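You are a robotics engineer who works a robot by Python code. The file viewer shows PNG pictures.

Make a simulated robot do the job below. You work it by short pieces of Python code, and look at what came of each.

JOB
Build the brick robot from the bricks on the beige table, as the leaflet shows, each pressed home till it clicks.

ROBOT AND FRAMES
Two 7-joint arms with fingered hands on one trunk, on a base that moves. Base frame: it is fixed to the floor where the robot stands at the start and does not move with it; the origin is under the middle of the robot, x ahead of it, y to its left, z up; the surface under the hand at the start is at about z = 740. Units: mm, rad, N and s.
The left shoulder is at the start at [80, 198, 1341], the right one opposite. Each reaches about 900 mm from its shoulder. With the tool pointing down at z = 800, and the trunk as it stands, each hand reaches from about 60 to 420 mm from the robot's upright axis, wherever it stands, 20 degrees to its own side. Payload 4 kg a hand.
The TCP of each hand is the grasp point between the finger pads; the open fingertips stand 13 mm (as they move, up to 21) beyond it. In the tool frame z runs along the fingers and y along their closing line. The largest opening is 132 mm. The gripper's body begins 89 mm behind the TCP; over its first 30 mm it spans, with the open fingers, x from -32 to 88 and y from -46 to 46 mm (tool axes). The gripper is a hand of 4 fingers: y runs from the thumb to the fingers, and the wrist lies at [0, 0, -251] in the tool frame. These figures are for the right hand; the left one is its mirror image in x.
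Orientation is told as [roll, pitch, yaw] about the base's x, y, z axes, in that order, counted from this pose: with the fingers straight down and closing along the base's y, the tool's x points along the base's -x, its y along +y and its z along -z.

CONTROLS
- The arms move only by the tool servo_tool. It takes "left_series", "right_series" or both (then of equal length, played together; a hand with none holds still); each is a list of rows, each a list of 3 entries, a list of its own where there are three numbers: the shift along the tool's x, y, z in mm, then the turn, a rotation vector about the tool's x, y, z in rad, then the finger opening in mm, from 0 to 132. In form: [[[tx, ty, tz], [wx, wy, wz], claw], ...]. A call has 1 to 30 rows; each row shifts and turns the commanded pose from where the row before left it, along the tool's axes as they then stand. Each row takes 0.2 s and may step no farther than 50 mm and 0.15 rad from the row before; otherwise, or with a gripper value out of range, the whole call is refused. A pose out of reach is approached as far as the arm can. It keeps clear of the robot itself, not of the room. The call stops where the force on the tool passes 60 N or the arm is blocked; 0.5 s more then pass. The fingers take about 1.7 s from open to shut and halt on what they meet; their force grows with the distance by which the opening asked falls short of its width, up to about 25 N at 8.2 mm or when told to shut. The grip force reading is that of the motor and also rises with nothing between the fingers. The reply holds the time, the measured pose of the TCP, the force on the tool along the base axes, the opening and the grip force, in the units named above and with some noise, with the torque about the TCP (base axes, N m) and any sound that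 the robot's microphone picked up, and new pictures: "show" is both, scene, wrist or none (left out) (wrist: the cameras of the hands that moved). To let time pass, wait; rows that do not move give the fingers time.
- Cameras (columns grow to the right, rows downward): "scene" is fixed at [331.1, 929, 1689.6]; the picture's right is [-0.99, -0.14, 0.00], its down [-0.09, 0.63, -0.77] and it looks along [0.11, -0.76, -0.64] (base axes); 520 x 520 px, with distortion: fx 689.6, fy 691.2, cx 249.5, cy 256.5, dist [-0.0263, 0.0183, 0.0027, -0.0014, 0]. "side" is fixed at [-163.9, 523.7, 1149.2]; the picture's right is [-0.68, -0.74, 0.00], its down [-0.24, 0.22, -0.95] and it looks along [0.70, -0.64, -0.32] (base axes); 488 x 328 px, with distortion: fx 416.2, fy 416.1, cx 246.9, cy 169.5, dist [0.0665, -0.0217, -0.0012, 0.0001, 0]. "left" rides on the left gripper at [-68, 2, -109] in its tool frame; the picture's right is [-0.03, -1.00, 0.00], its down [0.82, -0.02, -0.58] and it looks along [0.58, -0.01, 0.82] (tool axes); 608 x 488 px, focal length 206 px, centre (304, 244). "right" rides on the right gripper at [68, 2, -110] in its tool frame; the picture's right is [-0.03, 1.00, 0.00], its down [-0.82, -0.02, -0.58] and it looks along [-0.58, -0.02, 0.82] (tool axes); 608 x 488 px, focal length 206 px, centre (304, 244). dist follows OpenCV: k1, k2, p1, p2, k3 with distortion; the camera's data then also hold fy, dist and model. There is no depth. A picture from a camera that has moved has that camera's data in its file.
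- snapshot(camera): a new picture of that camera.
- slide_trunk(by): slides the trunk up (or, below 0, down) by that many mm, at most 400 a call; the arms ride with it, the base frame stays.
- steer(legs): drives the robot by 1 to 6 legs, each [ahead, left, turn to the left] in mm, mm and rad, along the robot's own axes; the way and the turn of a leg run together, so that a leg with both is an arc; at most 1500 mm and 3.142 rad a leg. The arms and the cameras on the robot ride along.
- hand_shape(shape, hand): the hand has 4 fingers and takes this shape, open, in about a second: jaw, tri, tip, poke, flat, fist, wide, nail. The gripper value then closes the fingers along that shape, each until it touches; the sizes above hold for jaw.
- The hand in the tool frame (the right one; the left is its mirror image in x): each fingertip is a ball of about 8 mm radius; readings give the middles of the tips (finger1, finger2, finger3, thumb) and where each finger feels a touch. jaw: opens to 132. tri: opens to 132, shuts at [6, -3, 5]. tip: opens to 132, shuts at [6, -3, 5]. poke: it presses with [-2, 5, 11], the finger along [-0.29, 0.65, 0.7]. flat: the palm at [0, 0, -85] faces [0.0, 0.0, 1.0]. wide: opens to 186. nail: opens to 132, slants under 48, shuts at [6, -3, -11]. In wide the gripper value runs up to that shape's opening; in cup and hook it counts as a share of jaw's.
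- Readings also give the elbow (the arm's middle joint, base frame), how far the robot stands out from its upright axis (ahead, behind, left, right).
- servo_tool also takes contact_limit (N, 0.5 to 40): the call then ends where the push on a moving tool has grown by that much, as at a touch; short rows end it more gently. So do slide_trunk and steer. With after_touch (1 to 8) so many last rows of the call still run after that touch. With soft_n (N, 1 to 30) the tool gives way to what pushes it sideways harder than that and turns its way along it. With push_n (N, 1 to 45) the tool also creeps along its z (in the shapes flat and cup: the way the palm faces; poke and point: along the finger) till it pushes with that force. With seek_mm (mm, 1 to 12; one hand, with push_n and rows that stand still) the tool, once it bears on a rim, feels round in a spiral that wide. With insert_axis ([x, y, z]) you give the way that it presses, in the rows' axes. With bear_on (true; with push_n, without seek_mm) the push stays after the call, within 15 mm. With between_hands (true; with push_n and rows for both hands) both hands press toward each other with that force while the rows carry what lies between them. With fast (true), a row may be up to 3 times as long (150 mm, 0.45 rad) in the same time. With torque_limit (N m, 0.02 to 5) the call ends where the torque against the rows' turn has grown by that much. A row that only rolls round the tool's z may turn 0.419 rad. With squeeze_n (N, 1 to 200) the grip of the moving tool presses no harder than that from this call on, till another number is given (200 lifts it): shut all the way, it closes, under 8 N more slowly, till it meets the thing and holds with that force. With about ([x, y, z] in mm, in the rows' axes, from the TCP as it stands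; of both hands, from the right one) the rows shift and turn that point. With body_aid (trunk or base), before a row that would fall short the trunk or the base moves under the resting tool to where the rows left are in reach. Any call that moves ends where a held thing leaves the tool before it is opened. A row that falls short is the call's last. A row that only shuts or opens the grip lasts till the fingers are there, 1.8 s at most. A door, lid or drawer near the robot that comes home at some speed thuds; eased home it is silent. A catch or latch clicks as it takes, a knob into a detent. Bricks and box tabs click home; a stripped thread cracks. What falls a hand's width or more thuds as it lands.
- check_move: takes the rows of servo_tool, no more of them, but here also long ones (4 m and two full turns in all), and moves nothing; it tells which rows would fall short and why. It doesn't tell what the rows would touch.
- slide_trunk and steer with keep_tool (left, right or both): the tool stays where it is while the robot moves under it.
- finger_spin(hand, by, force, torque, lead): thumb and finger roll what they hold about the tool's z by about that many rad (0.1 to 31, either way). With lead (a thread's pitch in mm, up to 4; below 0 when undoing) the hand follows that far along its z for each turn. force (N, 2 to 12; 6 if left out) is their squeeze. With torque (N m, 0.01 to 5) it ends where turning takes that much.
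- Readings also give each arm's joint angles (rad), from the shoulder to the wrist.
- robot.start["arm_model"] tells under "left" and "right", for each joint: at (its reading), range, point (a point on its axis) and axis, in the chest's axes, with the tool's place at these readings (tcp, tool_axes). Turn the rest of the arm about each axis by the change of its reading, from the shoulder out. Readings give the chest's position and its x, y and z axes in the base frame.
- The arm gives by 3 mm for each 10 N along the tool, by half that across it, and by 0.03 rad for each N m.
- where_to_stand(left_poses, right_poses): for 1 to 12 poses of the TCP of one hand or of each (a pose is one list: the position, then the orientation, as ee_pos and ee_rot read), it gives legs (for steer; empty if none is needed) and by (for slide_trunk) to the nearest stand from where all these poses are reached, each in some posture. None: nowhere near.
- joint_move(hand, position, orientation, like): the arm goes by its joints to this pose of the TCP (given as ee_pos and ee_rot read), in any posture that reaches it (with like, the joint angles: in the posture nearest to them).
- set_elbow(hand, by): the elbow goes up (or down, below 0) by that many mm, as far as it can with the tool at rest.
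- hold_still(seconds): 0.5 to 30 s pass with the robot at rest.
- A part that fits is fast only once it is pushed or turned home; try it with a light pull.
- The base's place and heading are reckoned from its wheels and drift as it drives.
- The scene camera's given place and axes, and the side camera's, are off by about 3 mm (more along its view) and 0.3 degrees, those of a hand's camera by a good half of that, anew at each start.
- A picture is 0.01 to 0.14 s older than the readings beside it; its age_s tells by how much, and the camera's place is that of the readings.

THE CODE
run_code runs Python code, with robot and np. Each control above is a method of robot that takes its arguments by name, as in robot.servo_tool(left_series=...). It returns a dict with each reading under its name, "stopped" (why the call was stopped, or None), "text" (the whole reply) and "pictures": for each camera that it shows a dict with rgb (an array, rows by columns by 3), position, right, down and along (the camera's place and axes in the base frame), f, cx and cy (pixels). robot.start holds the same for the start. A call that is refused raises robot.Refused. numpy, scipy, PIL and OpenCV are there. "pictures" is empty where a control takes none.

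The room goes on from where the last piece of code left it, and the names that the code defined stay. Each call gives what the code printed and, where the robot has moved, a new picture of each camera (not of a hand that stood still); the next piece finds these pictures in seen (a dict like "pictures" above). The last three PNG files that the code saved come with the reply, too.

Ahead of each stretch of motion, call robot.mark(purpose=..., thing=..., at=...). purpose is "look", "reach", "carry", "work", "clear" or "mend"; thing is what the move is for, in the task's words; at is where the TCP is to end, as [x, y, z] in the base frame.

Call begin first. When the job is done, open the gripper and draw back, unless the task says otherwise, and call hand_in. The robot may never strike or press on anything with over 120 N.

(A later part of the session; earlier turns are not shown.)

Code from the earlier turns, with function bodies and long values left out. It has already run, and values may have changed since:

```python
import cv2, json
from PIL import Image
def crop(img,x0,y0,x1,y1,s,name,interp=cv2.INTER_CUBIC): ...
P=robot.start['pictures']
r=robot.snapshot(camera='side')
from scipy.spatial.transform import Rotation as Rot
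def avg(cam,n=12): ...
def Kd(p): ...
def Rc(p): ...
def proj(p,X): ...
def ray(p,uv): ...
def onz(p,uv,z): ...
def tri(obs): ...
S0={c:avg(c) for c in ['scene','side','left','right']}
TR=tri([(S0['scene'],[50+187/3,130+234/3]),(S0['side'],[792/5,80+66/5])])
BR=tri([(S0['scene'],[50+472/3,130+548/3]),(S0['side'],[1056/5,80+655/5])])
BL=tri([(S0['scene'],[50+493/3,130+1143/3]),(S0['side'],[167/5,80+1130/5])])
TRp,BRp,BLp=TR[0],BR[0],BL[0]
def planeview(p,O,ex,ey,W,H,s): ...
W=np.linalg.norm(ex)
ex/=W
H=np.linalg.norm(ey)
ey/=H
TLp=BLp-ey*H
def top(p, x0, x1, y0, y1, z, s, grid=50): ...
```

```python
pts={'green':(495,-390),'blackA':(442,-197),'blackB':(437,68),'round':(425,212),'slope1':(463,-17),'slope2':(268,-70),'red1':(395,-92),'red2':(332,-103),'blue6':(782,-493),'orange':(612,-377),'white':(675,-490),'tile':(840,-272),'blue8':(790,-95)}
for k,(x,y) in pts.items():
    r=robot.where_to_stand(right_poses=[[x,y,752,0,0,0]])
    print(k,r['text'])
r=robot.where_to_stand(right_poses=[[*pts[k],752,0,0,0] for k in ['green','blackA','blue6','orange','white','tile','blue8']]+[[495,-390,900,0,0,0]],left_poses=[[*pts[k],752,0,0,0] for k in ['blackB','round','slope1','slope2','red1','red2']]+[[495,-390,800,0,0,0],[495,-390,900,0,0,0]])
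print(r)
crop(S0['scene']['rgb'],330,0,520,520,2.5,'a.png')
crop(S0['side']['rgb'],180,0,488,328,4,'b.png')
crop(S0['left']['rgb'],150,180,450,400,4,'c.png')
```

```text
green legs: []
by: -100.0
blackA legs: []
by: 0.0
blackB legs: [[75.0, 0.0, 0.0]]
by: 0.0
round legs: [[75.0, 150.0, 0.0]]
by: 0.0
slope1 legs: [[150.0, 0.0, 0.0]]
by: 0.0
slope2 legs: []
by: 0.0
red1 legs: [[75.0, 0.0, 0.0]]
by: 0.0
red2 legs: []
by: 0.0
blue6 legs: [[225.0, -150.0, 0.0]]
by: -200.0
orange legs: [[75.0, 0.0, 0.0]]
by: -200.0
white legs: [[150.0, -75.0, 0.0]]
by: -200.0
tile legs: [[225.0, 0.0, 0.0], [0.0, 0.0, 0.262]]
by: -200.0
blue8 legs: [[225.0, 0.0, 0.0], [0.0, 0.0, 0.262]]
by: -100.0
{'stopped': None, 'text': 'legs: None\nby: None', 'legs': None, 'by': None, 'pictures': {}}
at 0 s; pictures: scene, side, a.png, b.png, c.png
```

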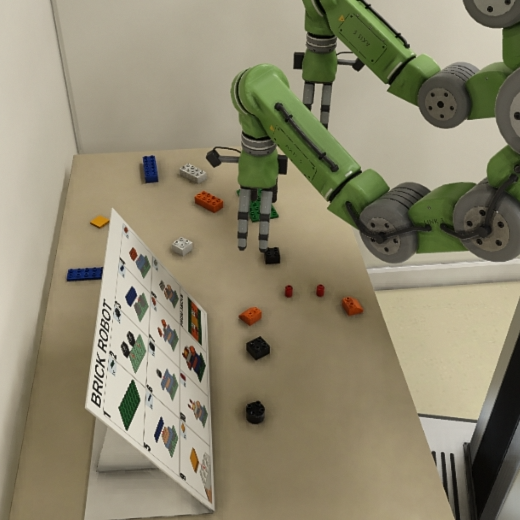

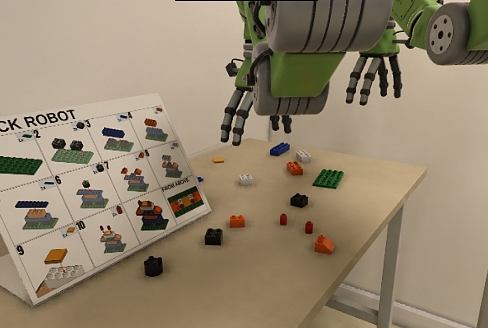

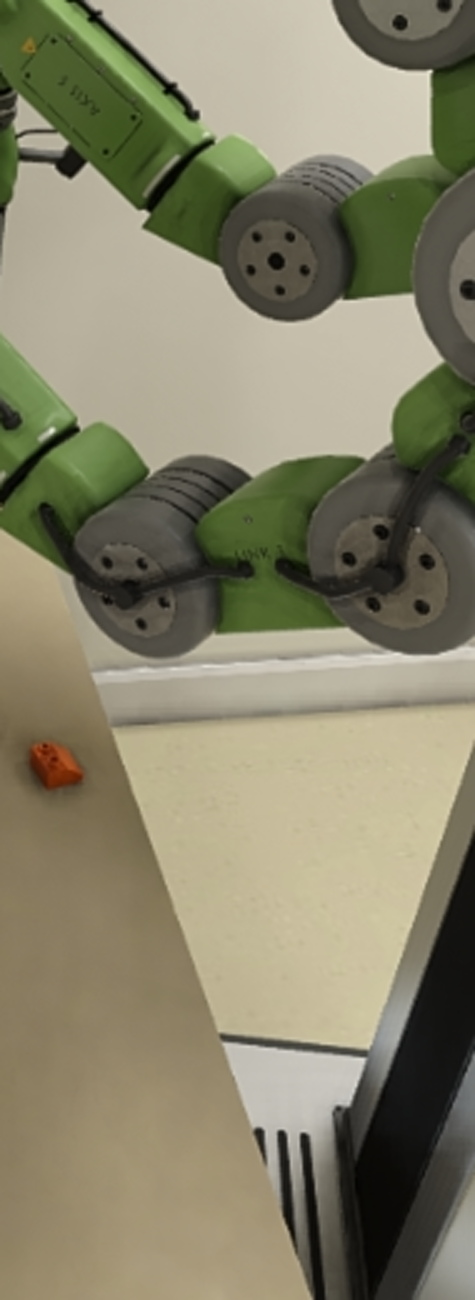

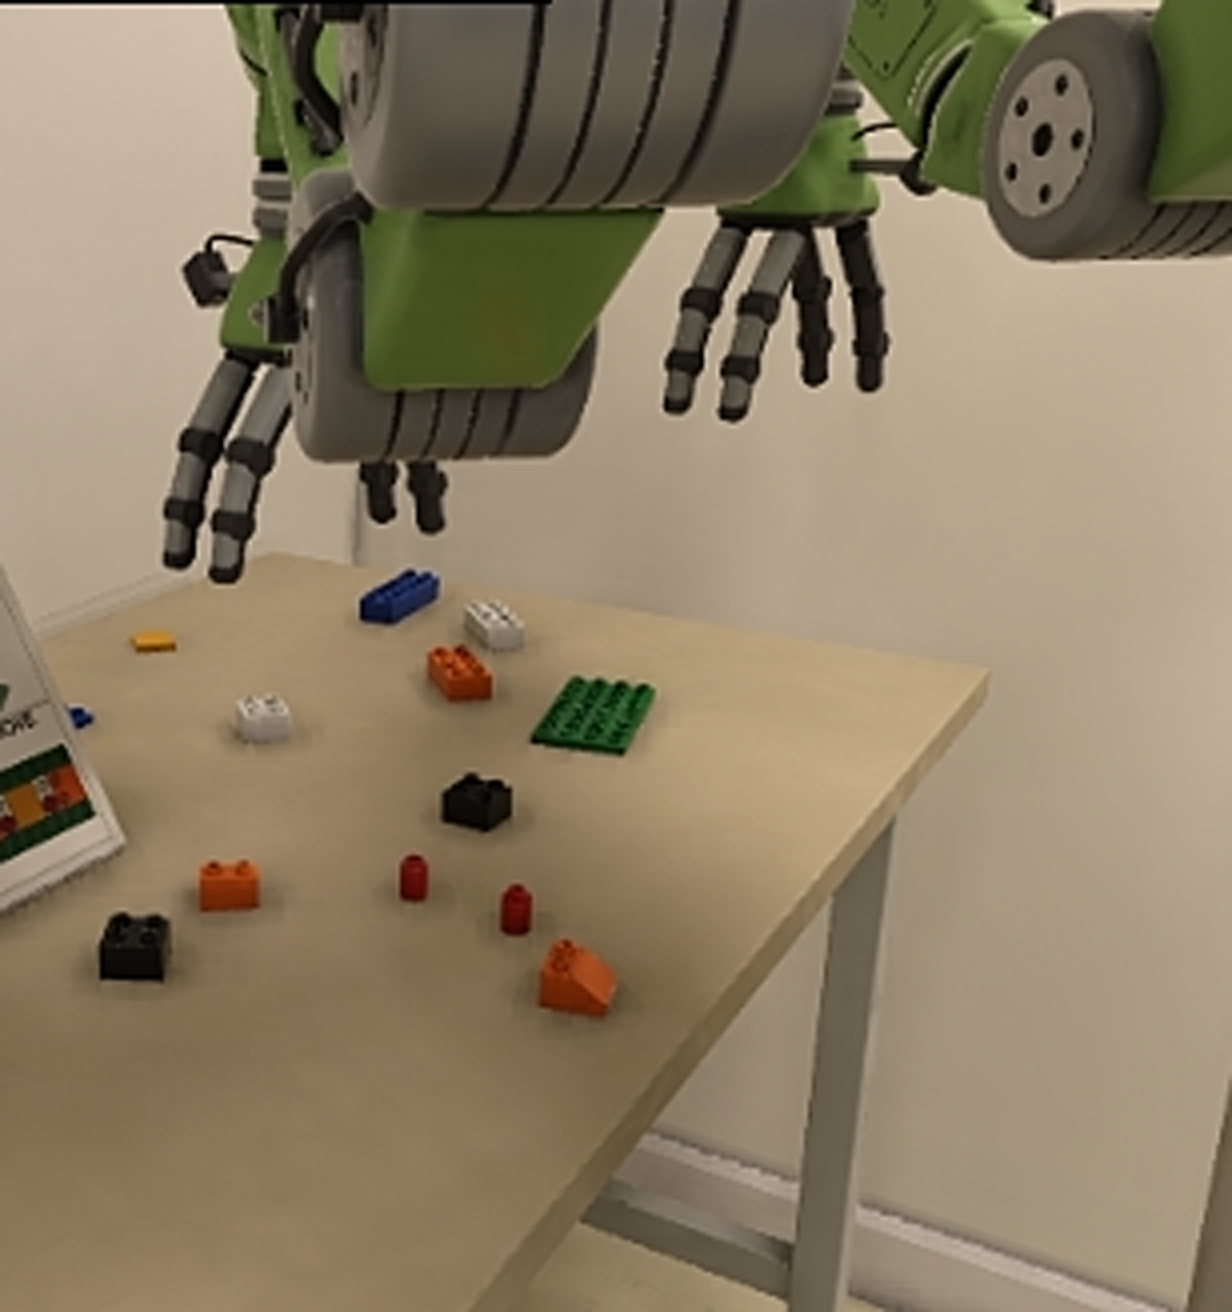

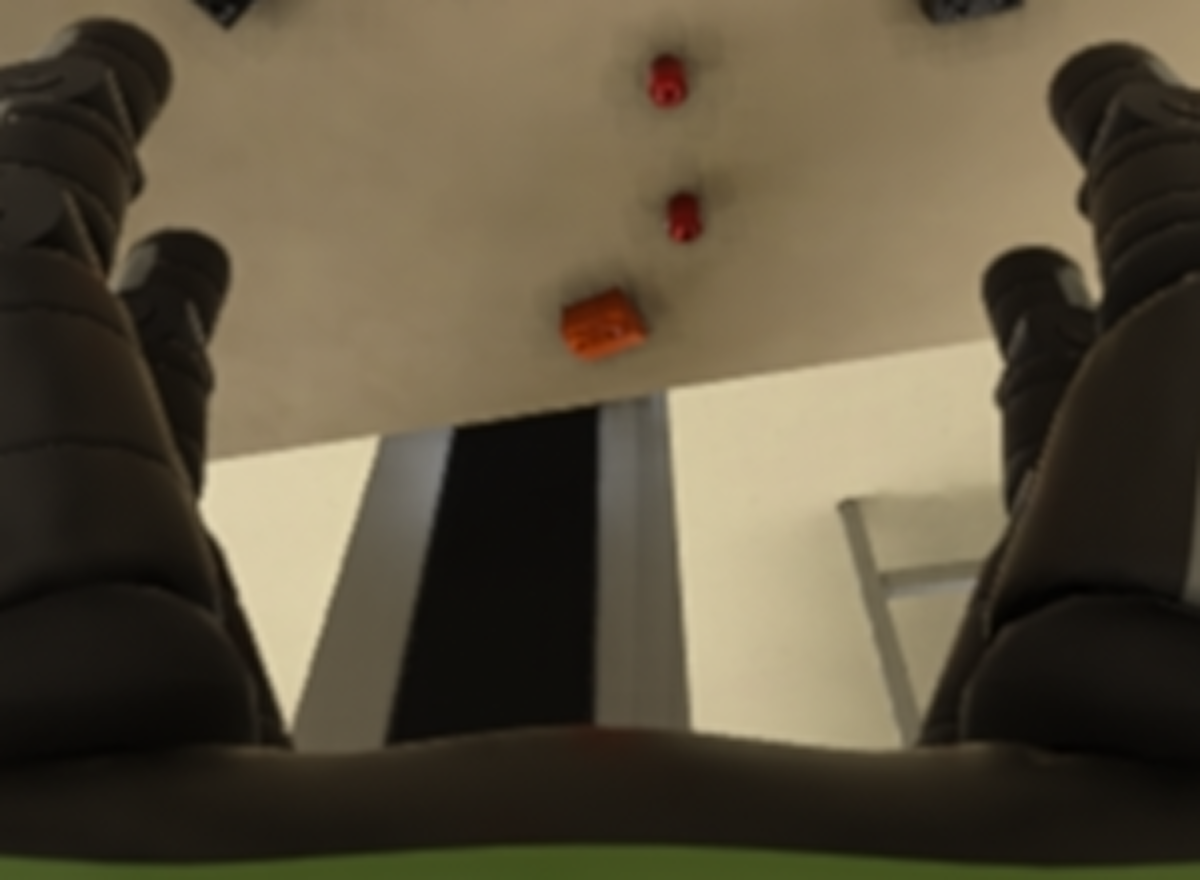

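```python
p=S0['left']
for a,b in [((263.75,286.25),(299.3,282)),((247,365),(298.5,361)),((245,289),(316.5,278)),((223.5,363),(322.5,362))]:
    va=ray(p,a)[0];vb=ray(p,b)[0];C=p['position']
    # same x, y symmetric about 0
    sa=va[1]/va[0]; sb=vb[1]/vb[0]
    dx=-2*C[1]/(sa+sb)
    print(C+va/va[0]*dx, C+vb/vb[0]*dx)
print(onz(S0['scene'],[[330+222/2.5,1035/2.5],[330+365/2.5,1053/2.5]],250))
AM=robot.start['arm_model']
def fk(hand,q):
    m=AM[hand]; R=np.eye(3); t=np.zeros(3); P=[]
    for i in range(7):
        a=np.array(m['axis'][i],float);a/=np.linalg.norm(a);pt=np.array(m['point'][i],float)
        P.append(R@pt+t)
        Ri=Rot.from_rotvec(a*(q[i]-m['at'][i])).as_matrix()
        t=R@(pt-Ri@pt)+t; R=R@Ri
    return R@np.array(m['tcp'])+t, R@np.array(m['tool_axes']).T, np.array(P)
R0=np.diag([-1.,1,-1])
def RofRPY(rpy): return Rot.from_euler('xyz',rpy).as_matrix()@R0
def Ryaw(y): return RofRPY([0,0,y])
from scipy.optimize import least_squares
def ik(hand,pos,R,stand,q0=None,w=0.0):
    # stand: x,y,heading,trunk
    Rb=Rot.from_euler('z',stand[2]).as_matrix()
    pc=Rb.T@(np.array(pos,float)-np.array([stand[0],stand[1],1340+stand[3]])); Rt=Rb.T@R
    rg=np.array(AM[hand]['range'])
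    if q0 is None: q0=np.array(AM[hand]['at'])
    q0=np.clip(q0,rg[:,0]+0.03,rg[:,1]-0.03)
    def f(q):
        p,Rr,_=fk(hand,q)
        return np.r_[(p-pc)/100,Rot.from_matrix(Rr@Rt.T).as_rotvec()*2,1e-3*(q-q0)]
    s=least_squares(f,q0,bounds=(rg[:,0]+0.02,rg[:,1]-0.02))
    p,Rr,P=fk(hand,s.x)
    return s.x,np.linalg.norm(s.fun[:6])*100,P@Rb.T+np.array([stand[0],stand[1],1340+stand[3]])
for tr in [0,-100,-150,-200,-250,-300]:
    out=[]
    for rad in [150,200,250,300,350,400,450,500,550,575,600,620,640]:
        o=''
        for z in [750,870]:
            q,e,P=ik('right',[80+rad,-198,z],Ryaw(0),(0,0,0,tr))
            o+= ('%d'%P[3,2] if e<1 else 'X')+'/'
        out.append('%d:%s'%(rad,o))
    print(tr,' '.join(out))
```

```text
[-44.11016592  64.95946419 523.41160036] [-44.11016592 -64.95946419 498.7749958 ]
[-61.07083195  68.40482896 788.89372862] [-61.07083195 -68.40482896 776.97732063]
[-48.47604245 131.5477553  534.3253193 ] [ -48.47604245 -131.5477553   471.45146347]
[-67.86027648 134.36133625 781.50940412] [ -67.86027648 -134.36133625  775.6181937 ]
[[  57.05748741 -223.77533736  250.        ]
 [ -86.79178872 -221.41611249  250.        ]]
0 150:1085/1089/ 200:1068/1073/ 250:1056/1064/ 300:1050/1062/ 350:1050/1065/ 400:1056/1073/ 450:1069/1087/ 500:1093/1106/ 550:1162/1136/ 575:X/1159/ 600:X/1195/ 620:X/X/ 640:X/X/
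-100 150:992/X/ 200:974/1010/ 250:964/1010/ 300:960/1010/ 350:962/1010/ 400:970/1010/ 450:983/1014/ 500:1003/1033/ 550:1034/1061/ 575:1058/1079/ 600:1114/1103/ 620:X/1131/ 640:X/X/
-150 150:937/X/ 200:921/X/ 250:915/X/ 300:915/X/ 350:919/X/ 400:929/1010/ 450:943/1010/ 500:963/1010/ 550:992/1029/ 575:1012/1047/ 600:1042/1070/ 620:X/1094/ 640:X/1142/
-200 150:891/X/ 200:890/X/ 250:890/X/ 300:890/X/ 350:890/X/ 400:893/X/ 450:906/1010/ 500:926/1010/ 550:955/1010/ 575:974/1020/ 600:998/1042/ 620:1029/1065/ 640:X/1103/
-250 150:X/X/ 200:X/X/ 250:X/X/ 300:X/X/ 350:890/X/ 400:890/X/ 450:890/X/ 500:895/1010/ 550:921/1010/ 575:939/1010/ 600:963/1019/ 620:988/1042/ 640:1043/1081/
-300 150:X/X/ 200:X/X/ 250:X/X/ 300:X/X/ 350:X/X/ 400:X/X/ 450:890/X/ 500:890/X/ 550:894/1010/ 575:910/1010/ 600:932/1010/ 620:956/1025/ 640:996/1082/
at 0 s; pictures: none, as the robot has not moved
```

```python
D=np.deg2rad
yaws={'green':[-65,25,115],'blackA':[10,-80],'blackB':[40],'round':[40],'slope1':[-33,147],'slope2':[-72,108],'red1':[30],'red2':[30],'blue6':[-74],'orange':[-30],'white':[-33],'tile':[-28],'blue8':[14]}
def rep(stand):
    print('stand',stand)
    Rb=Rot.from_euler('z',stand[2]).as_matrix()
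    for k,(x,y) in pts.items():
        for yw in yaws[k]:
            for z in ([750,830,900] if k=='green' else [750,850]):
                q0=np.array(AM['right']['at']); 
                sh=np.array(stand[:2])+Rb[:2,:2]@[80,-198]
                az=np.arctan2(y-sh[1],x-sh[0]); q0[0]=-(az-stand[2]); q0[6]=np.clip(-(D(yw)-az),-2.9,2.9)
                q,e,P=ik('right',[x,y,z],Ryaw(D(yw)),stand,q0)
                Pl=(P-[stand[0],stand[1],0])@Rb
                print(k,yw,z,'err%.0f'%e,q.round(2),'j3',Pl[2].round(),'el',Pl[3].round())
rep((160,-115,0.28,-70))
```

```text
stand (160, -115, 0.28, -70)
green -65 750 err0 [ 0.76 -0.88  0.98  1.58  2.43  2.09  1.51] j3 [ -15. -107. 1163.] el [  24. -144. 1000.]
green -65 830 err0 [ 0.76 -0.88  1.05  1.77  2.13  2.53  1.21] j3 [ -15. -107. 1163.] el [  31. -151. 1004.]
green -65 900 err0 [ 0.76 -1.05  1.4   1.71  1.86  2.84  0.94] j3 [ -27.  -96. 1186.] el [  39. -159. 1041.]
green 25 750 err0 [ 0.76 -0.88  0.98  1.58  2.43  2.09 -0.06] j3 [ -15. -107. 1163.] el [  24. -144. 1000.]
green 25 830 err0 [ 0.76 -0.88  1.05  1.77  2.13  2.53 -0.36] j3 [ -16. -107. 1163.] el [  31. -151. 1004.]
green 25 900 err0 [ 0.76 -1.05  1.4   1.71  1.86  2.84 -0.63] j3 [ -27.  -96. 1186.] el [  39. -159. 1041.]
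green 115 750 err0 [ 0.76 -0.88  0.98  1.58  2.43  2.09 -1.63] j3 [ -15. -107. 1163.] el [  24. -144. 1000.]
green 115 830 err0 [ 0.76 -0.88  1.05  1.77  2.13  2.53 -1.93] j3 [ -16. -107. 1163.] el [  31. -151. 1004.]
green 115 900 err0 [ 0.76 -1.05  1.4   1.71  1.86  2.84 -2.2 ] j3 [ -27.  -96. 1186.] el [  39. -159. 1041.]
blackA 10 750 err0 [-0.23 -1.06  0.93  1.77  2.48  2.01  1.24] j3 [ -65. -229. 1188.] el [ -51. -226. 1017.]
blackA 10 850 err0 [-0.23 -1.04  0.98  2.04  2.09  2.59  0.85] j3 [ -64. -229. 1186.] el [ -39. -223. 1016.]
blackA -80 750 err0 [-0.23 -1.06  0.93  1.77  2.48  2.01  2.81] j3 [ -65. -229. 1188.] el [ -51. -226. 1017.]
blackA -80 850 err0 [-0.23 -1.04  0.98  2.04  2.09  2.59  2.42] j3 [ -63. -229. 1186.] el [ -39. -223. 1016.]
blackB 40 750 err0 [-0.89 -0.32  0.94  1.09  2.42  2.11  1.32] j3 [  44. -238. 1111.] el [ 124. -140.  995.]
blackB 40 850 err0 [-0.89 -0.35  1.1   1.21  2.08  2.59  0.99] j3 [  42. -240. 1112.] el [ 131. -130. 1016.]
round 40 750 err0 [-1.02  0.32  0.58  0.68  2.52  1.92  1.55] j3 [ 106. -151. 1111.] el [ 186.  -20. 1035.]
round 40 850 err0 [-1.02  0.27  0.78  0.79  2.29  2.32  1.32] j3 [ 101. -158. 1109.] el [ 187.  -18. 1056.]
slope1 -33 750 err0 [-0.71 -0.58  1.    1.3   2.41  2.13  2.4 ] j3 [   9. -256. 1130.] el [  86. -190.  991.]
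slope1 -33 850 err0 [-0.71 -0.6   1.16  1.44  2.03  2.65  2.03] j3 [   6. -258. 1132.] el [  96. -181. 1008.]
slope1 147 750 err0 [-0.71 -0.58  1.    1.3   2.41  2.13 -0.74] j3 [   9. -256. 1130.] el [  86. -190.  991.]
slope1 147 850 err0 [-0.71 -0.6   1.16  1.44  2.03  2.65 -1.11] j3 [   6. -258. 1132.] el [  96. -181. 1008.]
slope2 -72 750 err41 [-1.23 -0.17 -0.21  2.32  1.94  2.84  2.98] j3 [  68. -223. 1105.] el [  59. -250.  936.]
slope2 -72 850 err31 [-1.22 -0.82  0.89  1.99  1.94  2.84  2.98] j3 [  35. -312. 1156.] el [  52. -268.  991.]
slope2 108 750 err0 [-1.39 -0.94  0.97  1.65  2.44  2.07  0.66] j3 [  54. -329. 1171.] el [  61. -289. 1004.]
slope2 108 850 err0 [-1.39 -0.94  1.06  1.87  2.04  2.65  0.25] j3 [  53. -330. 1172.] el [  64. -275. 1009.]
red1 30 750 err0 [-0.78 -0.92  0.97  1.63  2.44  2.07  1.41] j3 [ -17. -291. 1169.] el [  14. -260. 1003.]
red1 30 850 err0 [-0.78 -0.93  1.07  1.85  2.04  2.65  1.  ] j3 [ -18. -291. 1170.] el [  25. -250. 1009.]
red2 30 750 err0 [-1.06 -1.03  0.94  1.74  2.47  2.02  1.71] j3 [   7. -322. 1184.] el [  18. -303. 1014.]
red2 30 850 err0 [-1.06 -1.02  1.    2.    2.07  2.61  1.31] j3 [   7. -321. 1182.] el [  24. -292. 1014.]
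blue6 -74 750 err0 [0.68 0.47 0.46 0.59 2.55 1.85 1.87] j3 [ 137. -245. 1121.] el [ 258. -343. 1050.]
blue6 -74 850 err0 [0.68 0.4  0.68 0.71 2.33 2.25 1.65] j3 [ 129. -238. 1116.] el [ 257. -342. 1069.]
orange -30 750 err0 [ 0.57 -0.5   0.98  1.24  2.41  2.13  1.07] j3 [  10. -153. 1123.] el [ 103. -212.  991.]
orange -30 850 err0 [ 0.57 -0.53  1.15  1.37  2.04  2.64  0.71] j3 [   7. -151. 1125.] el [ 114. -219. 1010.]
white -33 750 err0 [ 0.77 -0.07  0.82  0.91  2.45  2.06  0.96] j3 [  70. -189. 1103.] el [ 172. -288. 1006.]
white -33 850 err0 [ 0.77 -0.09  0.99  1.02  2.16  2.5   0.67] j3 [  68. -186. 1103.] el [ 178. -294. 1028.]
tile -28 750 err0 [0.26 0.58 0.37 0.54 2.58 1.8  1.52] j3 [ 167. -220. 1130.] el [ 319. -261. 1062.]
tile -28 850 err0 [0.26 0.49 0.61 0.66 2.36 2.2  1.3 ] j3 [ 154. -217. 1122.] el [ 314. -260. 1078.]
blue8 14 750 err0 [-0.08  0.46  0.47  0.6   2.55  1.86  1.09] j3 [ 153. -190. 1120.] el [ 308. -178. 1049.]
blue8 14 850 err0 [-0.08  0.39  0.69  0.72  2.33  2.26  0.87] j3 [ 142. -191. 1115.] el [ 306. -179. 1068.]
at 0 s; pictures: none, as the robot has not moved
```

```python
ST=dict(robot.start)
def pose(hand='right',st=None):
    st=st or ST
    return np.array(st[hand+'_ee_pos'],float),RofRPY(st[hand+'_ee_rot'])
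def row(p0,Ra,p1,Rb,g):
    return [list(map(float,Ra.T@(np.array(p1)-p0))),list(map(float,Rot.from_matrix(Ra.T@Rb).as_rotvec())),float(g)]
def longrows(hand,wps,g=60):
    p,R=pose(hand); rows=[]
    for (x,y,z,yw) in wps:
        p1=np.array([x,y,z],float);R1=Ryaw(D(yw)); rows.append(row(p,R,p1,R1,g)); p,R=p1,R1
    return rows
def loc(stand,x,y,z,yw):
    c,s=np.cos(stand[2]),np.sin(stand[2]); dx,dy=x-stand[0],y-stand[1]
    return (c*dx+s*dy,-s*dx+c*dy,z-stand[3],yw-np.rad2deg(stand[2]))
def chk(stand,wps):
    rr=longrows('right',[loc(stand,*w) for w in wps])
    return robot.check_move(right_series=rr)['text']
for stand in [(160,-115,0.28,-70),(170,-135,0.1,-70),(170,-100,0.2,-70),(160,-110,0.15,-100)]:
    print(stand)
    print(chk(stand,[(495,-390,800,-65),(495,-390,760,-65),(495,-390,830,-65),(495,-390,870,-65),(495,-390,900,-65)]))
    print(chk(stand,[(840,-272,820,-28),(840,-272,752,-28),(790,-95,820,14),(790,-95,752,14),(782,-493,820,-74),(782,-493,752,-74)]))
```

```text
(160, -115, 0.28, -70)
right hand would fall short: row 4, 5 (row 4: the arm would meet the robot's body; short by 39.0 mm and 0.0 rad; no clear posture reaches the last pose from here; it does with the base 71.0 mm ahead and 71.0 to the left; it does with the tool turned by [0.035, -0.262, 0.0] rad about the base axes; with body_aid the robot looks for a place from which the rows are in reach)
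right fingertips at the last pose, as now bent (base frame): [[316.0, -327.0, 966.0], [321.0, -362.0, 966.0], [175.0, -385.0, 966.0], [169.0, -350.0, 966.0]]
every row is in reach
right fingertips at the last pose, as now bent (base frame): [[566.0, -517.0, 818.0], [566.0, -553.0, 818.0], [418.0, -553.0, 818.0], [418.0, -517.0, 818.0]]
(170, -135, 0.1, -70)
right hand would fall short: row 4, 5 (row 4: the arm would meet the robot's body; short by 30.0 mm and 0.0 rad; no clear posture reaches the last pose from here; it does with the base -71.0 mm ahead and 71.0 to the left; it does with the tool turned by [-0.122, -0.244, 0.0] rad about the base axes; with body_aid the robot looks for a place from which the rows are in reach)
right fingertips at the last pose, as now bent (base frame): [[361.0, -244.0, 965.0], [373.0, -278.0, 965.0], [233.0, -327.0, 966.0], [221.0, -293.0, 966.0]]
right hand would fall short: row 3, 4, 5 (row 3: the arm would meet the other arm; short by 99.0 mm and 0.367 rad; another posture of the arm reaches the last pose; with body_aid the robot looks for a place from which the rows are in reach)
right fingertips at the last pose, as now bent (base frame): [[642.0, -386.0, 817.0], [648.0, -422.0, 817.0], [503.0, -448.0, 817.0], [496.0, -412.0, 817.0]]
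(170, -100, 0.2, -70)
right hand would fall short: row 4, 5 (row 4: the arm would meet the robot's body; short by 40.0 mm and 0.0 rad; no clear posture reaches the last pose from here; it does with the base 71.0 mm ahead and 71.0 to the left; it does with the tool turned by [0.052, -0.262, 0.0] rad about the base axes; with body_aid the robot looks for a place from which the rows are in reach)
right fingertips at the last pose, as now bent (base frame): [[328.0, -313.0, 966.0], [336.0, -348.0, 966.0], [192.0, -383.0, 966.0], [184.0, -348.0, 966.0]]
right hand would fall short: row 4 (row 4: the arm would meet the other arm; short by 59.0 mm and 0.0 rad; another posture of the arm reaches the last pose; with body_aid the robot looks for a place from which the rows are in reach)
right fingertips at the last pose, as now bent (base frame): [[593.0, -483.0, 818.0], [596.0, -518.0, 818.0], [448.0, -530.0, 818.0], [446.0, -494.0, 818.0]]
(160, -110, 0.15, -100)
right hand would fall short: row 3, 4, 5 (row 3: the arm would meet the robot's body; short by 11.0 mm and 0.0 rad; no clear posture reaches the last pose from here; it does with the base -71.0 mm ahead and 71.0 to the left; it does with the tool turned by [0.14, -0.506, 0.0] rad about the base axes; with body_aid the robot looks for a place from which the rows are in reach)
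right fingertips at the last pose, as now bent (base frame): [[355.0, -288.0, 995.0], [365.0, -323.0, 995.0], [223.0, -364.0, 996.0], [213.0, -330.0, 996.0]]
right hand would fall short: row 3, 4, 5 (row 3: the arm would meet the other arm; short by 40.0 mm and 0.14 rad; another posture of the arm reaches the last pose; with body_aid the robot looks for a place from which the rows are in reach)
right fingertips at the last pose, as now bent (base frame): [[628.0, -444.0, 847.0], [633.0, -480.0, 847.0], [486.0, -499.0, 848.0], [481.0, -463.0, 848.0]]
at 0 s; pictures: scene, side
```

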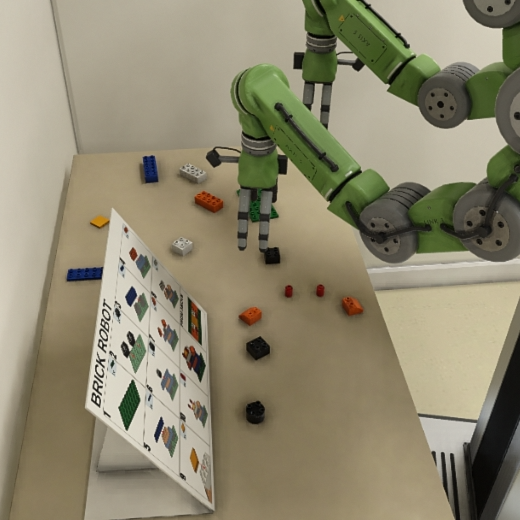

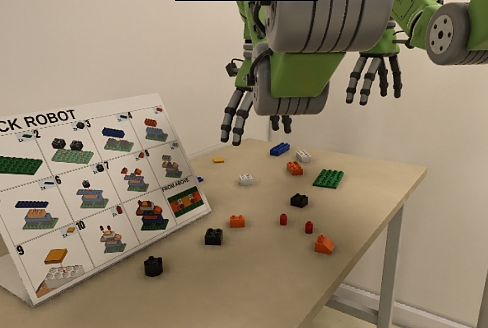

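```python
def chk2(stand,wps,short=True):
    rr=longrows('right',[(371,-378,994,0)]+[loc(stand,*w) for w in wps])
    ll=longrows('left',[(300,440,990,30)],132); ll+= [[[0,0,0],[0,0,0],132]]*(len(rr)-1)
    t=robot.check_move(right_series=rr,left_series=ll)['text']
    return ' | '.join(l[:130] for l in t.split('\n') if 'fingertips' not in l)
for st3 in [(160,-115,0.28),(165,-105,0.2),(150,-100,0.2),(160,-125,0.1)]:
  for tr in [-50,-20,20]:
    stand=st3+(tr,)
    print(stand)
    print('  plate',chk2(stand,[(495,-390,800,-65),(495,-390,760,-65),(495,-390,830,-65),(495,-390,850,-65),(495,-390,870,-65),(495,-390,890,-65),(495,-390,910,-65)]))
    print('  far',chk2(stand,[(840,-272,820,-28),(840,-272,752,-28),(790,-95,820,14),(790,-95,752,14),(782,-493,820,-74),(782,-493,752,-74)]))
```

```text
(160, -115, 0.28, -50)
  plate left hand would fall short: row 1, 2, 3, 4, 5, 6, 7, 8 (row 1: the arm would meet the robot's body; short by 223.0 mm and 0.227 ra | right hand would fall short: row 6, 7, 8 (row 6: the arm would meet the robot's body; short by 17.0 mm and 0.0 rad; no clear postu
  far left hand would fall short: row 1, 2, 3, 4, 5, 6, 7 (row 1: the arm would meet the robot's body; short by 223.0 mm and 0.227 rad; 
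(160, -115, 0.28, -20)
  plate left hand would fall short: row 1, 2, 3, 4, 5, 6, 7, 8 (row 1: the arm would meet the robot's body; short by 223.0 mm and 0.227 ra | right hand would fall short: row 7, 8 (row 7: the arm would meet the robot's body; short by 10.0 mm and 0.0 rad; the last pose is 
  far left hand would fall short: row 1, 2, 3, 4, 5, 6, 7 (row 1: the arm would meet the robot's body; short by 223.0 mm and 0.227 rad; 
(160, -115, 0.28, 20)
  plate left hand would fall short: row 1, 2, 3, 4, 5, 6, 7, 8 (row 1: the arm would meet the robot's body; short by 223.0 mm and 0.227 ra | right hand would fall short: row 8 (row 8: the arm would meet the robot's body; short by 19.0 mm and 0.0 rad; another posture of t
  far left hand would fall short: row 1, 2, 3, 4, 5, 6, 7 (row 1: the arm would meet the robot's body; short by 223.0 mm and 0.227 rad;  | right hand would fall short: row 3 (row 3: the arm is stretched; short by 11.0 mm and 0.0 rad; another posture of the arm reaches 
(165, -105, 0.2, -50)
  plate left hand would fall short: row 1, 2, 3, 4, 5, 6, 7, 8 (row 1: the arm would meet the robot's body; short by 223.0 mm and 0.227 ra | right hand would fall short: row 6, 7, 8 (row 6: the arm would meet the robot's body; short by 10.0 mm and 0.0 rad; the last pose 
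  far left hand would fall short: row 1, 2, 3, 4, 5, 6, 7 (row 1: the arm would meet the robot's body; short by 223.0 mm and 0.227 rad; 
(165, -105, 0.2, -20)
  plate left hand would fall short: row 1, 2, 3, 4, 5, 6, 7, 8 (row 1: the arm would meet the robot's body; short by 223.0 mm and 0.227 ra | right hand would fall short: row 8 (row 8: the arm would meet the robot's body; short by 20.0 mm and 0.0 rad; the last pose is in 
  far left hand would fall short: row 1, 2, 3, 4, 5, 6, 7 (row 1: the arm would meet the robot's body; short by 223.0 mm and 0.227 rad; 
(165, -105, 0.2, 20)
  plate left hand would fall short: row 1, 2, 3, 4, 5, 6, 7, 8 (row 1: the arm would meet the robot's body; short by 223.0 mm and 0.227 ra
  far left hand would fall short: row 1, 2, 3, 4, 5, 6, 7 (row 1: the arm would meet the robot's body; short by 223.0 mm and 0.227 rad;  | right hand would fall short: row 3 (row 3: the arm is stretched; short by 24.0 mm and 0.0 rad; another posture of the arm reaches 
(150, -100, 0.2, -50)
  plate left hand would fall short: row 1, 2, 3, 4, 5, 6, 7, 8 (row 1: the arm would meet the robot's body; short by 223.0 mm and 0.227 ra | right hand would fall short: row 6, 7, 8 (row 6: the arm would meet the robot's body; short by 9.0 mm and 0.0 rad; the last pose i
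  far left hand would fall short: row 1, 2, 3, 4, 5, 6, 7 (row 1: the arm would meet the robot's body; short by 223.0 mm and 0.227 rad; 
(150, -100, 0.2, -20)
  plate left hand would fall short: row 1, 2, 3, 4, 5, 6, 7, 8 (row 1: the arm would meet the robot's body; short by 223.0 mm and 0.227 ra | right hand would fall short: row 8 (row 8: the arm would meet the robot's body; short by 20.0 mm and 0.0 rad; the last pose is in 
  far left hand would fall short: row 1, 2, 3, 4, 5, 6, 7 (row 1: the arm would meet the robot's body; short by 223.0 mm and 0.227 rad;  | right hand would fall short: row 3 (row 3: the arm is stretched; short by 12.0 mm and 0.0 rad; another posture of the arm reaches 
(150, -100, 0.2, 20)
  plate left hand would fall short: row 1, 2, 3, 4, 5, 6, 7, 8 (row 1: the arm would meet the robot's body; short by 223.0 mm and 0.227 ra
  far left hand would fall short: row 1, 2, 3, 4, 5, 6, 7 (row 1: the arm would meet the robot's body; short by 223.0 mm and 0.227 rad;  | right hand would fall short: row 3, 4, 5, 7 (row 3: the arm is stretched; short by 50.0 mm and 0.0 rad; the last pose is in reach 
(160, -125, 0.1, -50)
  plate left hand would fall short: row 1, 2, 3, 4, 5, 6, 7, 8 (row 1: the arm would meet the robot's body; short by 223.0 mm and 0.227 ra | right hand would fall short: row 6, 7, 8 (row 6: the arm would meet the robot's body; short by 9.0 mm and 0.0 rad; the last pose i
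  far left hand would fall short: row 1, 2, 3, 4, 5, 6, 7 (row 1: the arm would meet the robot's body; short by 223.0 mm and 0.227 rad; 
(160, -125, 0.1, -20)
  plate left hand would fall short: row 1, 2, 3, 4, 5, 6, 7, 8 (row 1: the arm would meet the robot's body; short by 223.0 mm and 0.227 ra | right hand would fall short: row 8 (row 8: the arm would meet the robot's body; short by 19.0 mm and 0.0 rad; the last pose is in 
  far left hand would fall short: row 1, 2, 3, 4, 5, 6, 7 (row 1: the arm would meet the robot's body; short by 223.0 mm and 0.227 rad;  | right hand would fall short: row 3, 5 (row 3: the arm is stretched; short by 31.0 mm and 0.0 rad; another posture of the arm reach
(160, -125, 0.1, 20)
  plate left hand would fall short: row 1, 2, 3, 4, 5, 6, 7, 8 (row 1: the arm would meet the robot's body; short by 223.0 mm and 0.227 ra
  far left hand would fall short: row 1, 2, 3, 4, 5, 6, 7 (row 1: the arm would meet the robot's body; short by 223.0 mm and 0.227 rad;  | right hand would fall short: row 3, 4, 5, 6, 7 (row 3: the arm is stretched; short by 69.0 mm and 0.0 rad; the last pose is in rea
at 0 s; pictures: scene, side
```

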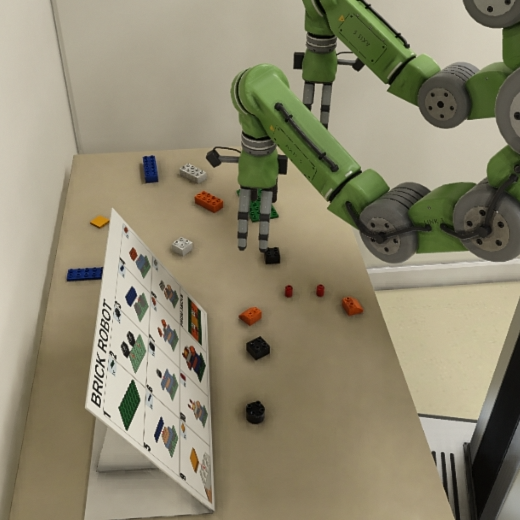

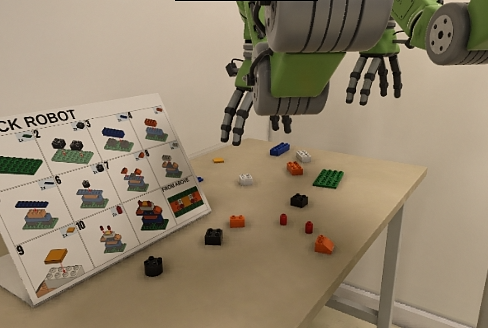

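```python
from scipy.interpolate import PchipInterpolator
LOG=[]
def upd(r,show=True):
    global ST
    for k,v in r.items():
        if k not in('pictures',): ST[k]=v
    LOG.append({k:v for k,v in r.items() if k!='pictures'})
    if show: brief(r)
    return r
def brief(r):
    keep=[l for l in r['text'].split('\n') if not l.startswith(('left_','chest','stands','right_elbow','right_shape'))]
    print('\n'.join(keep))
def yaw_now(hand='right'): return np.rad2deg(ST[hand+'_ee_rot'][2])
def path_rows(hand,wps,g0=None,step=42,ang=0.125,tilt=None):
    # wps: (x,y,z,yaw_deg,grip); yaw is unwrapped from the present one; smooth path through them
    p,R=pose(hand); y0=yaw_now(hand)
    y0+=360*np.round((YAW.get(hand,y0)-y0)/360)
    g0=GRIP[hand] if g0 is None else g0
    W=np.array([[*p,y0,g0]]+[list(w) for w in wps],float)
    d=np.maximum(np.linalg.norm(np.diff(W[:,:3],axis=0),axis=1)/step,np.abs(D(np.diff(W[:,3])))/ang); d=np.maximum(d,0.3)
    s=np.r_[0,np.cumsum(d)]; f=PchipInterpolator(s,W)
    ss=np.linspace(0,s[-1],400); Q=f(ss)
    c=np.r_[0,np.cumsum(np.maximum(np.maximum(np.linalg.norm(np.diff(Q[:,:3],axis=0),axis=1)/step,np.abs(D(np.diff(Q[:,3])))/ang),1e-6))]
    n=int(np.ceil(c[-1]+1.0))
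    if n>=4: w=np.r_[0.55,np.ones(n-3),0.85,0.4]
    else: w=np.ones(n)
    u=np.cumsum(w)/w.sum()*c[-1]
    T=f(np.interp(u,c,ss))
    rows=[];e0=np.array(ST[hand+'_ee_rot'][:2]); e1=np.zeros(2) if tilt is None else np.array(tilt)
    for i,t in enumerate(T):
        a=(i+1)/len(T); e=e0*(1-a)+e1*a
        R1=RofRPY([e[0],e[1],D(t[3])]); rows.append(row(p,R,t[:3],R1,np.clip(t[4],0,132))); p,R=t[:3],R1
    return rows
YAW={'left':0.,'right':0.}; GRIP={'left':132.,'right':132.}
def go(wps,hand='right',check=True,quiet=False,**kw):
    pk={k:kw.pop(k) for k in ['step','ang','tilt'] if k in kw}
    rows=path_rows(hand,wps,**pk)
    if check and len(rows)<=30:
        t=robot.check_move(**{hand+'_series':rows})['text']
        if 'every row is in reach' not in t:
            print('NOT MOVED:',t); return None
    for i in range(0,len(rows),30):
        r=upd(robot.servo_tool(**{hand+'_series':rows[i:i+30]},**kw),show=not quiet)
        if r['stopped']: print('STOPPED',r['stopped']); break
    YAW[hand]=wps[-1][3]; GRIP[hand]=wps[-1][4]
    return r
wl=[(80+r*np.cos(D(a)),198+r*np.sin(D(a)),z,y,132) for a,r,z,y in [(-10,420,955,20),(25,380,965,45),(65,350,970,75)]]
robot.mark(purpose='clear',thing='left hand, out of the way of the bricks and the leaflet',at=[float(v) for v in wl[-1][:3]])
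r=go(wl,'left')
if r: print(r['text'])
```

```text
time_s: 4.1
right_ee_pos: [372.2, -377.6, 994.9]
right_ee_rot: [-0.001, 0.001, 0.001]
right_contact_force: [0.8, 0.0, 0.2]
right_moment: [-0.01, 0.0, -0.01]
right_gripper_width: 131.9
right_gripper_force: 0.1
right_fingertips: [[18.1, 73.4, 5.2], [-18.0, 74.3, 5.0], [-18.3, -74.4, 4.9], [17.7, -74.1, 4.9]]
right_joint angles: [0.555, -0.642, 1.571, 1.131, 1.847, 2.861, -0.279]
left joints allow a turn about the tool's z of: [0.524, -5.585]
trunk travel left (down, up): [-750.0, 90.0]
robot x, y, heading: [1.2, 4.5, -0.007]
time_s: 4.1
left_ee_pos: [226.6, 516.5, 968.3]
left_ee_rot: [-0.001, 0.0, 1.313]
left_contact_force: [0.1, 0.5, -1.5]
left_moment: [-0.02, 0.02, 0.01]
left_gripper_width: 132.0
left_gripper_force: 0.0
left_shape: jaw
left_fingertips: [[-17.8, 73.5, 5.1], [17.9, 73.5, 4.6], [17.9, -73.6, 5.3], [-17.7, -73.3, 5.2]]
left_joint angles: [1.145, -0.55, 1.393, 1.206, 1.897, 2.81, -2.649]
left_elbow: [105.5, 254.6, 1111.4]
right_ee_pos: [372.2, -377.6, 994.9]
right_ee_rot: [-0.001, 0.001, 0.001]
right_contact_force: [0.8, 0.0, 0.2]
right_moment: [-0.01, 0.0, -0.01]
right_gripper_width: 131.9
right_gripper_force: 0.1
right_shape: jaw
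right_fingertips: [[18.1, 73.4, 5.2], [-18.0, 74.3, 5.0], [-18.3, -74.4, 4.9], [17.7, -74.1, 4.9]]
right_joint angles: [0.555, -0.642, 1.571, 1.131, 1.847, 2.861, -0.279]
right_elbow: [125.5, -227.6, 1135.4]
left joints allow a turn about the tool's z of: [0.524, -5.585]
trunk travel left (down, up): [-750.0, 90.0]
robot x, y, heading: [1.2, 4.5, -0.007]
stands out: [427.0, 275.0, 610.0, 460.0]
chest position: [1.8, -0.3, 1342.0]
chest axes: [[1.0, 0.0, -0.0009], [0.0, 1.0, -0.0003], [0.0009, 0.0003, 1.0]]
at 4 s; pictures: scene, left, side
```

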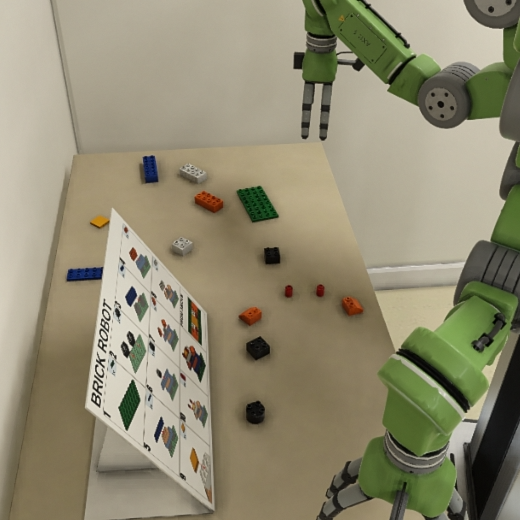

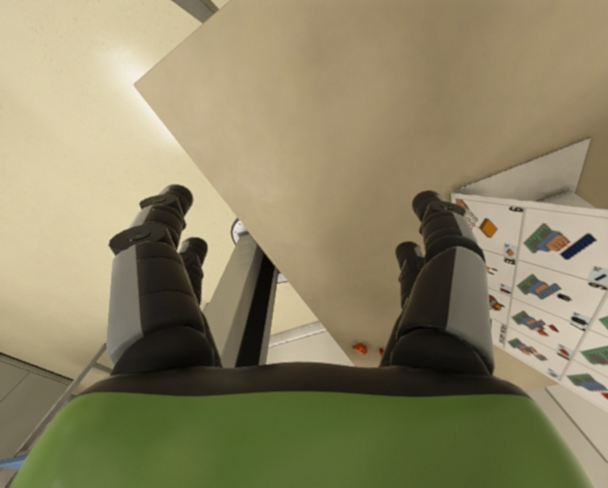

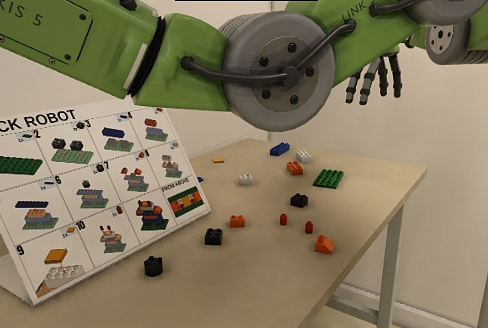

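```python
S1={c:avg(c,8) for c in ['scene','side','right']}
robot.mark(purpose='reach',thing='the bricks on the table (working stand)',at=[615,-395,970])
r=upd(robot.steer(legs=[[156,-128,0.225]]),False); print(r['text'])
if not r['stopped']:
    r=upd(robot.slide_trunk(by=-28),False); print(r['text'])
```

```text
time_s: 6.3
left_ee_pos: [275.4, 442.6, 968.9]
left_ee_rot: [0.0, -0.003, 1.537]
left_contact_force: [-0.3, -0.2, -0.1]
left_moment: [0.01, -0.02, -0.03]
left_gripper_width: 132.0
left_gripper_force: 0.1
left_shape: jaw
left_fingertips: [[-17.8, 73.5, 5.1], [17.9, 73.5, 4.6], [17.9, -73.6, 5.3], [-17.7, -73.3, 5.2]]
left_joint angles: [1.141, -0.55, 1.393, 1.206, 1.894, 2.808, -2.648]
left_elbow: [212.8, 159.1, 1113.0]
right_ee_pos: [618.7, -394.6, 993.4]
right_ee_rot: [0.001, 0.003, 0.229]
right_contact_force: [0.0, 0.0, -0.7]
right_moment: [0.03, 0.03, -0.02]
right_gripper_width: 131.9
right_gripper_force: 0.1
right_shape: jaw
right_fingertips: [[18.1, 73.4, 5.2], [-18.0, 74.3, 5.0], [-18.3, -74.4, 4.9], [17.7, -74.1, 4.9]]
right_joint angles: [0.555, -0.642, 1.571, 1.131, 1.847, 2.861, -0.279]
right_elbow: [345.8, -302.2, 1134.7]
trunk travel left (down, up): [-750.0, 90.0]
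robot x, y, heading: [169.3, -109.1, 0.229]
stands out: [428.0, 275.0, 609.0, 461.0]
chest position: [172.4, -111.5, 1340.8]
chest axes: [[0.974, 0.2263, -0.0021], [-0.2263, 0.974, 0.0005], [0.0022, 0.0, 1.0]]
time_s: 7.3
left_ee_pos: [272.9, 443.0, 942.1]
left_ee_rot: [-0.001, -0.003, 1.537]
left_contact_force: [-0.1, 0.8, -0.3]
left_moment: [0.04, 0.01, -0.01]
left_gripper_width: 132.0
left_gripper_force: 0.0
left_shape: jaw
left_fingertips: [[-17.8, 73.5, 5.1], [17.9, 73.5, 4.6], [17.9, -73.6, 5.3], [-17.7, -73.3, 5.2]]
left_joint angles: [1.141, -0.543, 1.377, 1.216, 1.892, 2.812, -2.651]
left_elbow: [217.6, 159.9, 1084.3]
right_ee_pos: [616.3, -394.0, 966.4]
right_ee_rot: [0.001, 0.002, 0.229]
right_contact_force: [1.3, -0.4, 0.0]
right_moment: [0.01, 0.02, -0.01]
right_gripper_width: 131.9
right_gripper_force: 0.0
right_shape: jaw
right_fingertips: [[18.1, 73.4, 5.2], [-18.0, 74.3, 5.0], [-18.3, -74.4, 4.9], [17.7, -74.1, 4.9]]
right_joint angles: [0.555, -0.637, 1.555, 1.141, 1.843, 2.866, -0.283]
right_elbow: [344.0, -304.6, 1106.6]
trunk travel left (down, up): [-722.0, 118.0]
robot x, y, heading: [169.2, -109.1, 0.229]
stands out: [427.0, 275.0, 610.0, 459.0]
chest position: [171.1, -109.8, 1314.5]
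chest axes: [[0.974, 0.2264, -0.0008], [-0.2264, 0.974, -0.0004], [0.0007, 0.0006, 1.0]]
at 7 s; pictures: scene, right, left, side
```

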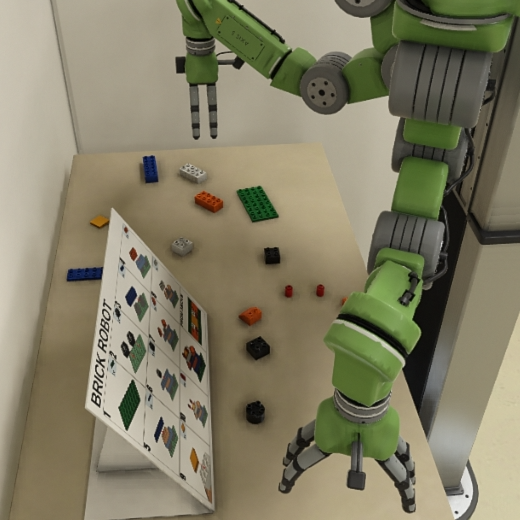

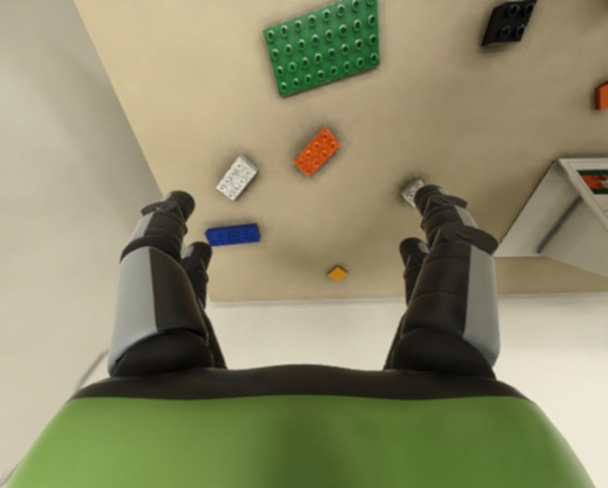

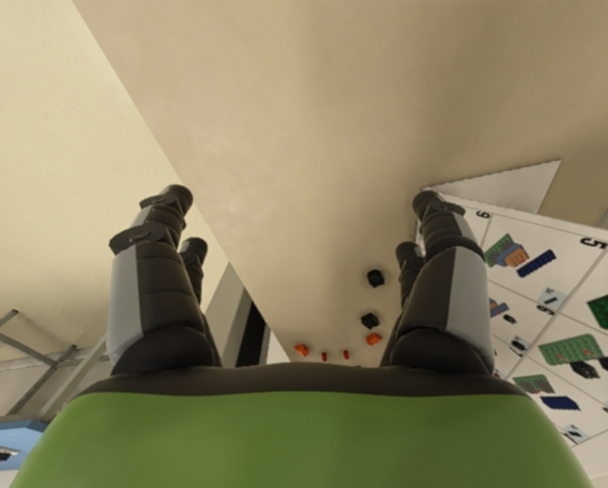

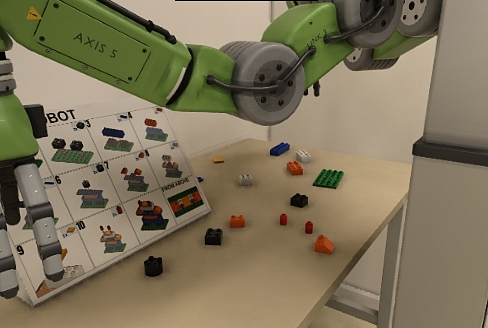

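```python
def avg(cam,n=8):
    acc=None;pos=[];ax=[]
    for i in range(n):
        p=robot.snapshot(camera=cam)['pictures'][cam]
        a=p['rgb'].astype(np.float32); acc=a if acc is None else acc+a
        pos.append(p['position']);ax.append([p['right'],p['down'],p['along']])
    q=dict(p); q['rgb']=np.clip(acc/n+0.5,0,255).astype(np.uint8); q['f32']=acc/n
    q['position']=np.mean(pos,0); q['right'],q['down'],q['along']=np.mean(ax,0); q['sd']=np.std(pos,0)
    return q
A=avg('right'); print(A['sd'],A['position'],Rc(A))
p,R=pose(); print(R.T@(A['position']-p), Rc(A)@R)
p,R=pose('right',robot.start); print(R.T@(S0['right']['position']-p), Rc(S0['right'])@R)
crop(A['rgb'],200,0,400,210,6,'a.png')
crop(A['rgb'],450,0,608,130,7,'b.png')
Image.fromarray(top(A,420,900,-600,-120,747,2.6)).save('c.png')
```

```text
[1.13686838e-13 5.68434189e-14 0.00000000e+00] [ 549.2 -406.2 1076. ] [[-0.20306163  0.97916439  0.00175361]
 [ 0.80024551  0.16492442  0.57654754]
 [ 0.56424561  0.118478   -0.81706172]]
[  68.33678901    3.45990762 -109.46014026] [[-2.45099449e-02  9.99699264e-01 -8.02934111e-04]
 [-8.15637937e-01 -2.04616516e-02 -5.78200723e-01]
 [-5.78043267e-01 -1.35167644e-02  8.15894159e-01]]
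[  67.28863262    1.47746598 -110.06592122] [[-0.02571519  0.99966782 -0.00172795]
 [-0.81634866 -0.02199713 -0.57714035]
 [-0.57698665 -0.01343066  0.81664314]]
at 7 s; pictures: a.png, b.png, c.png
```

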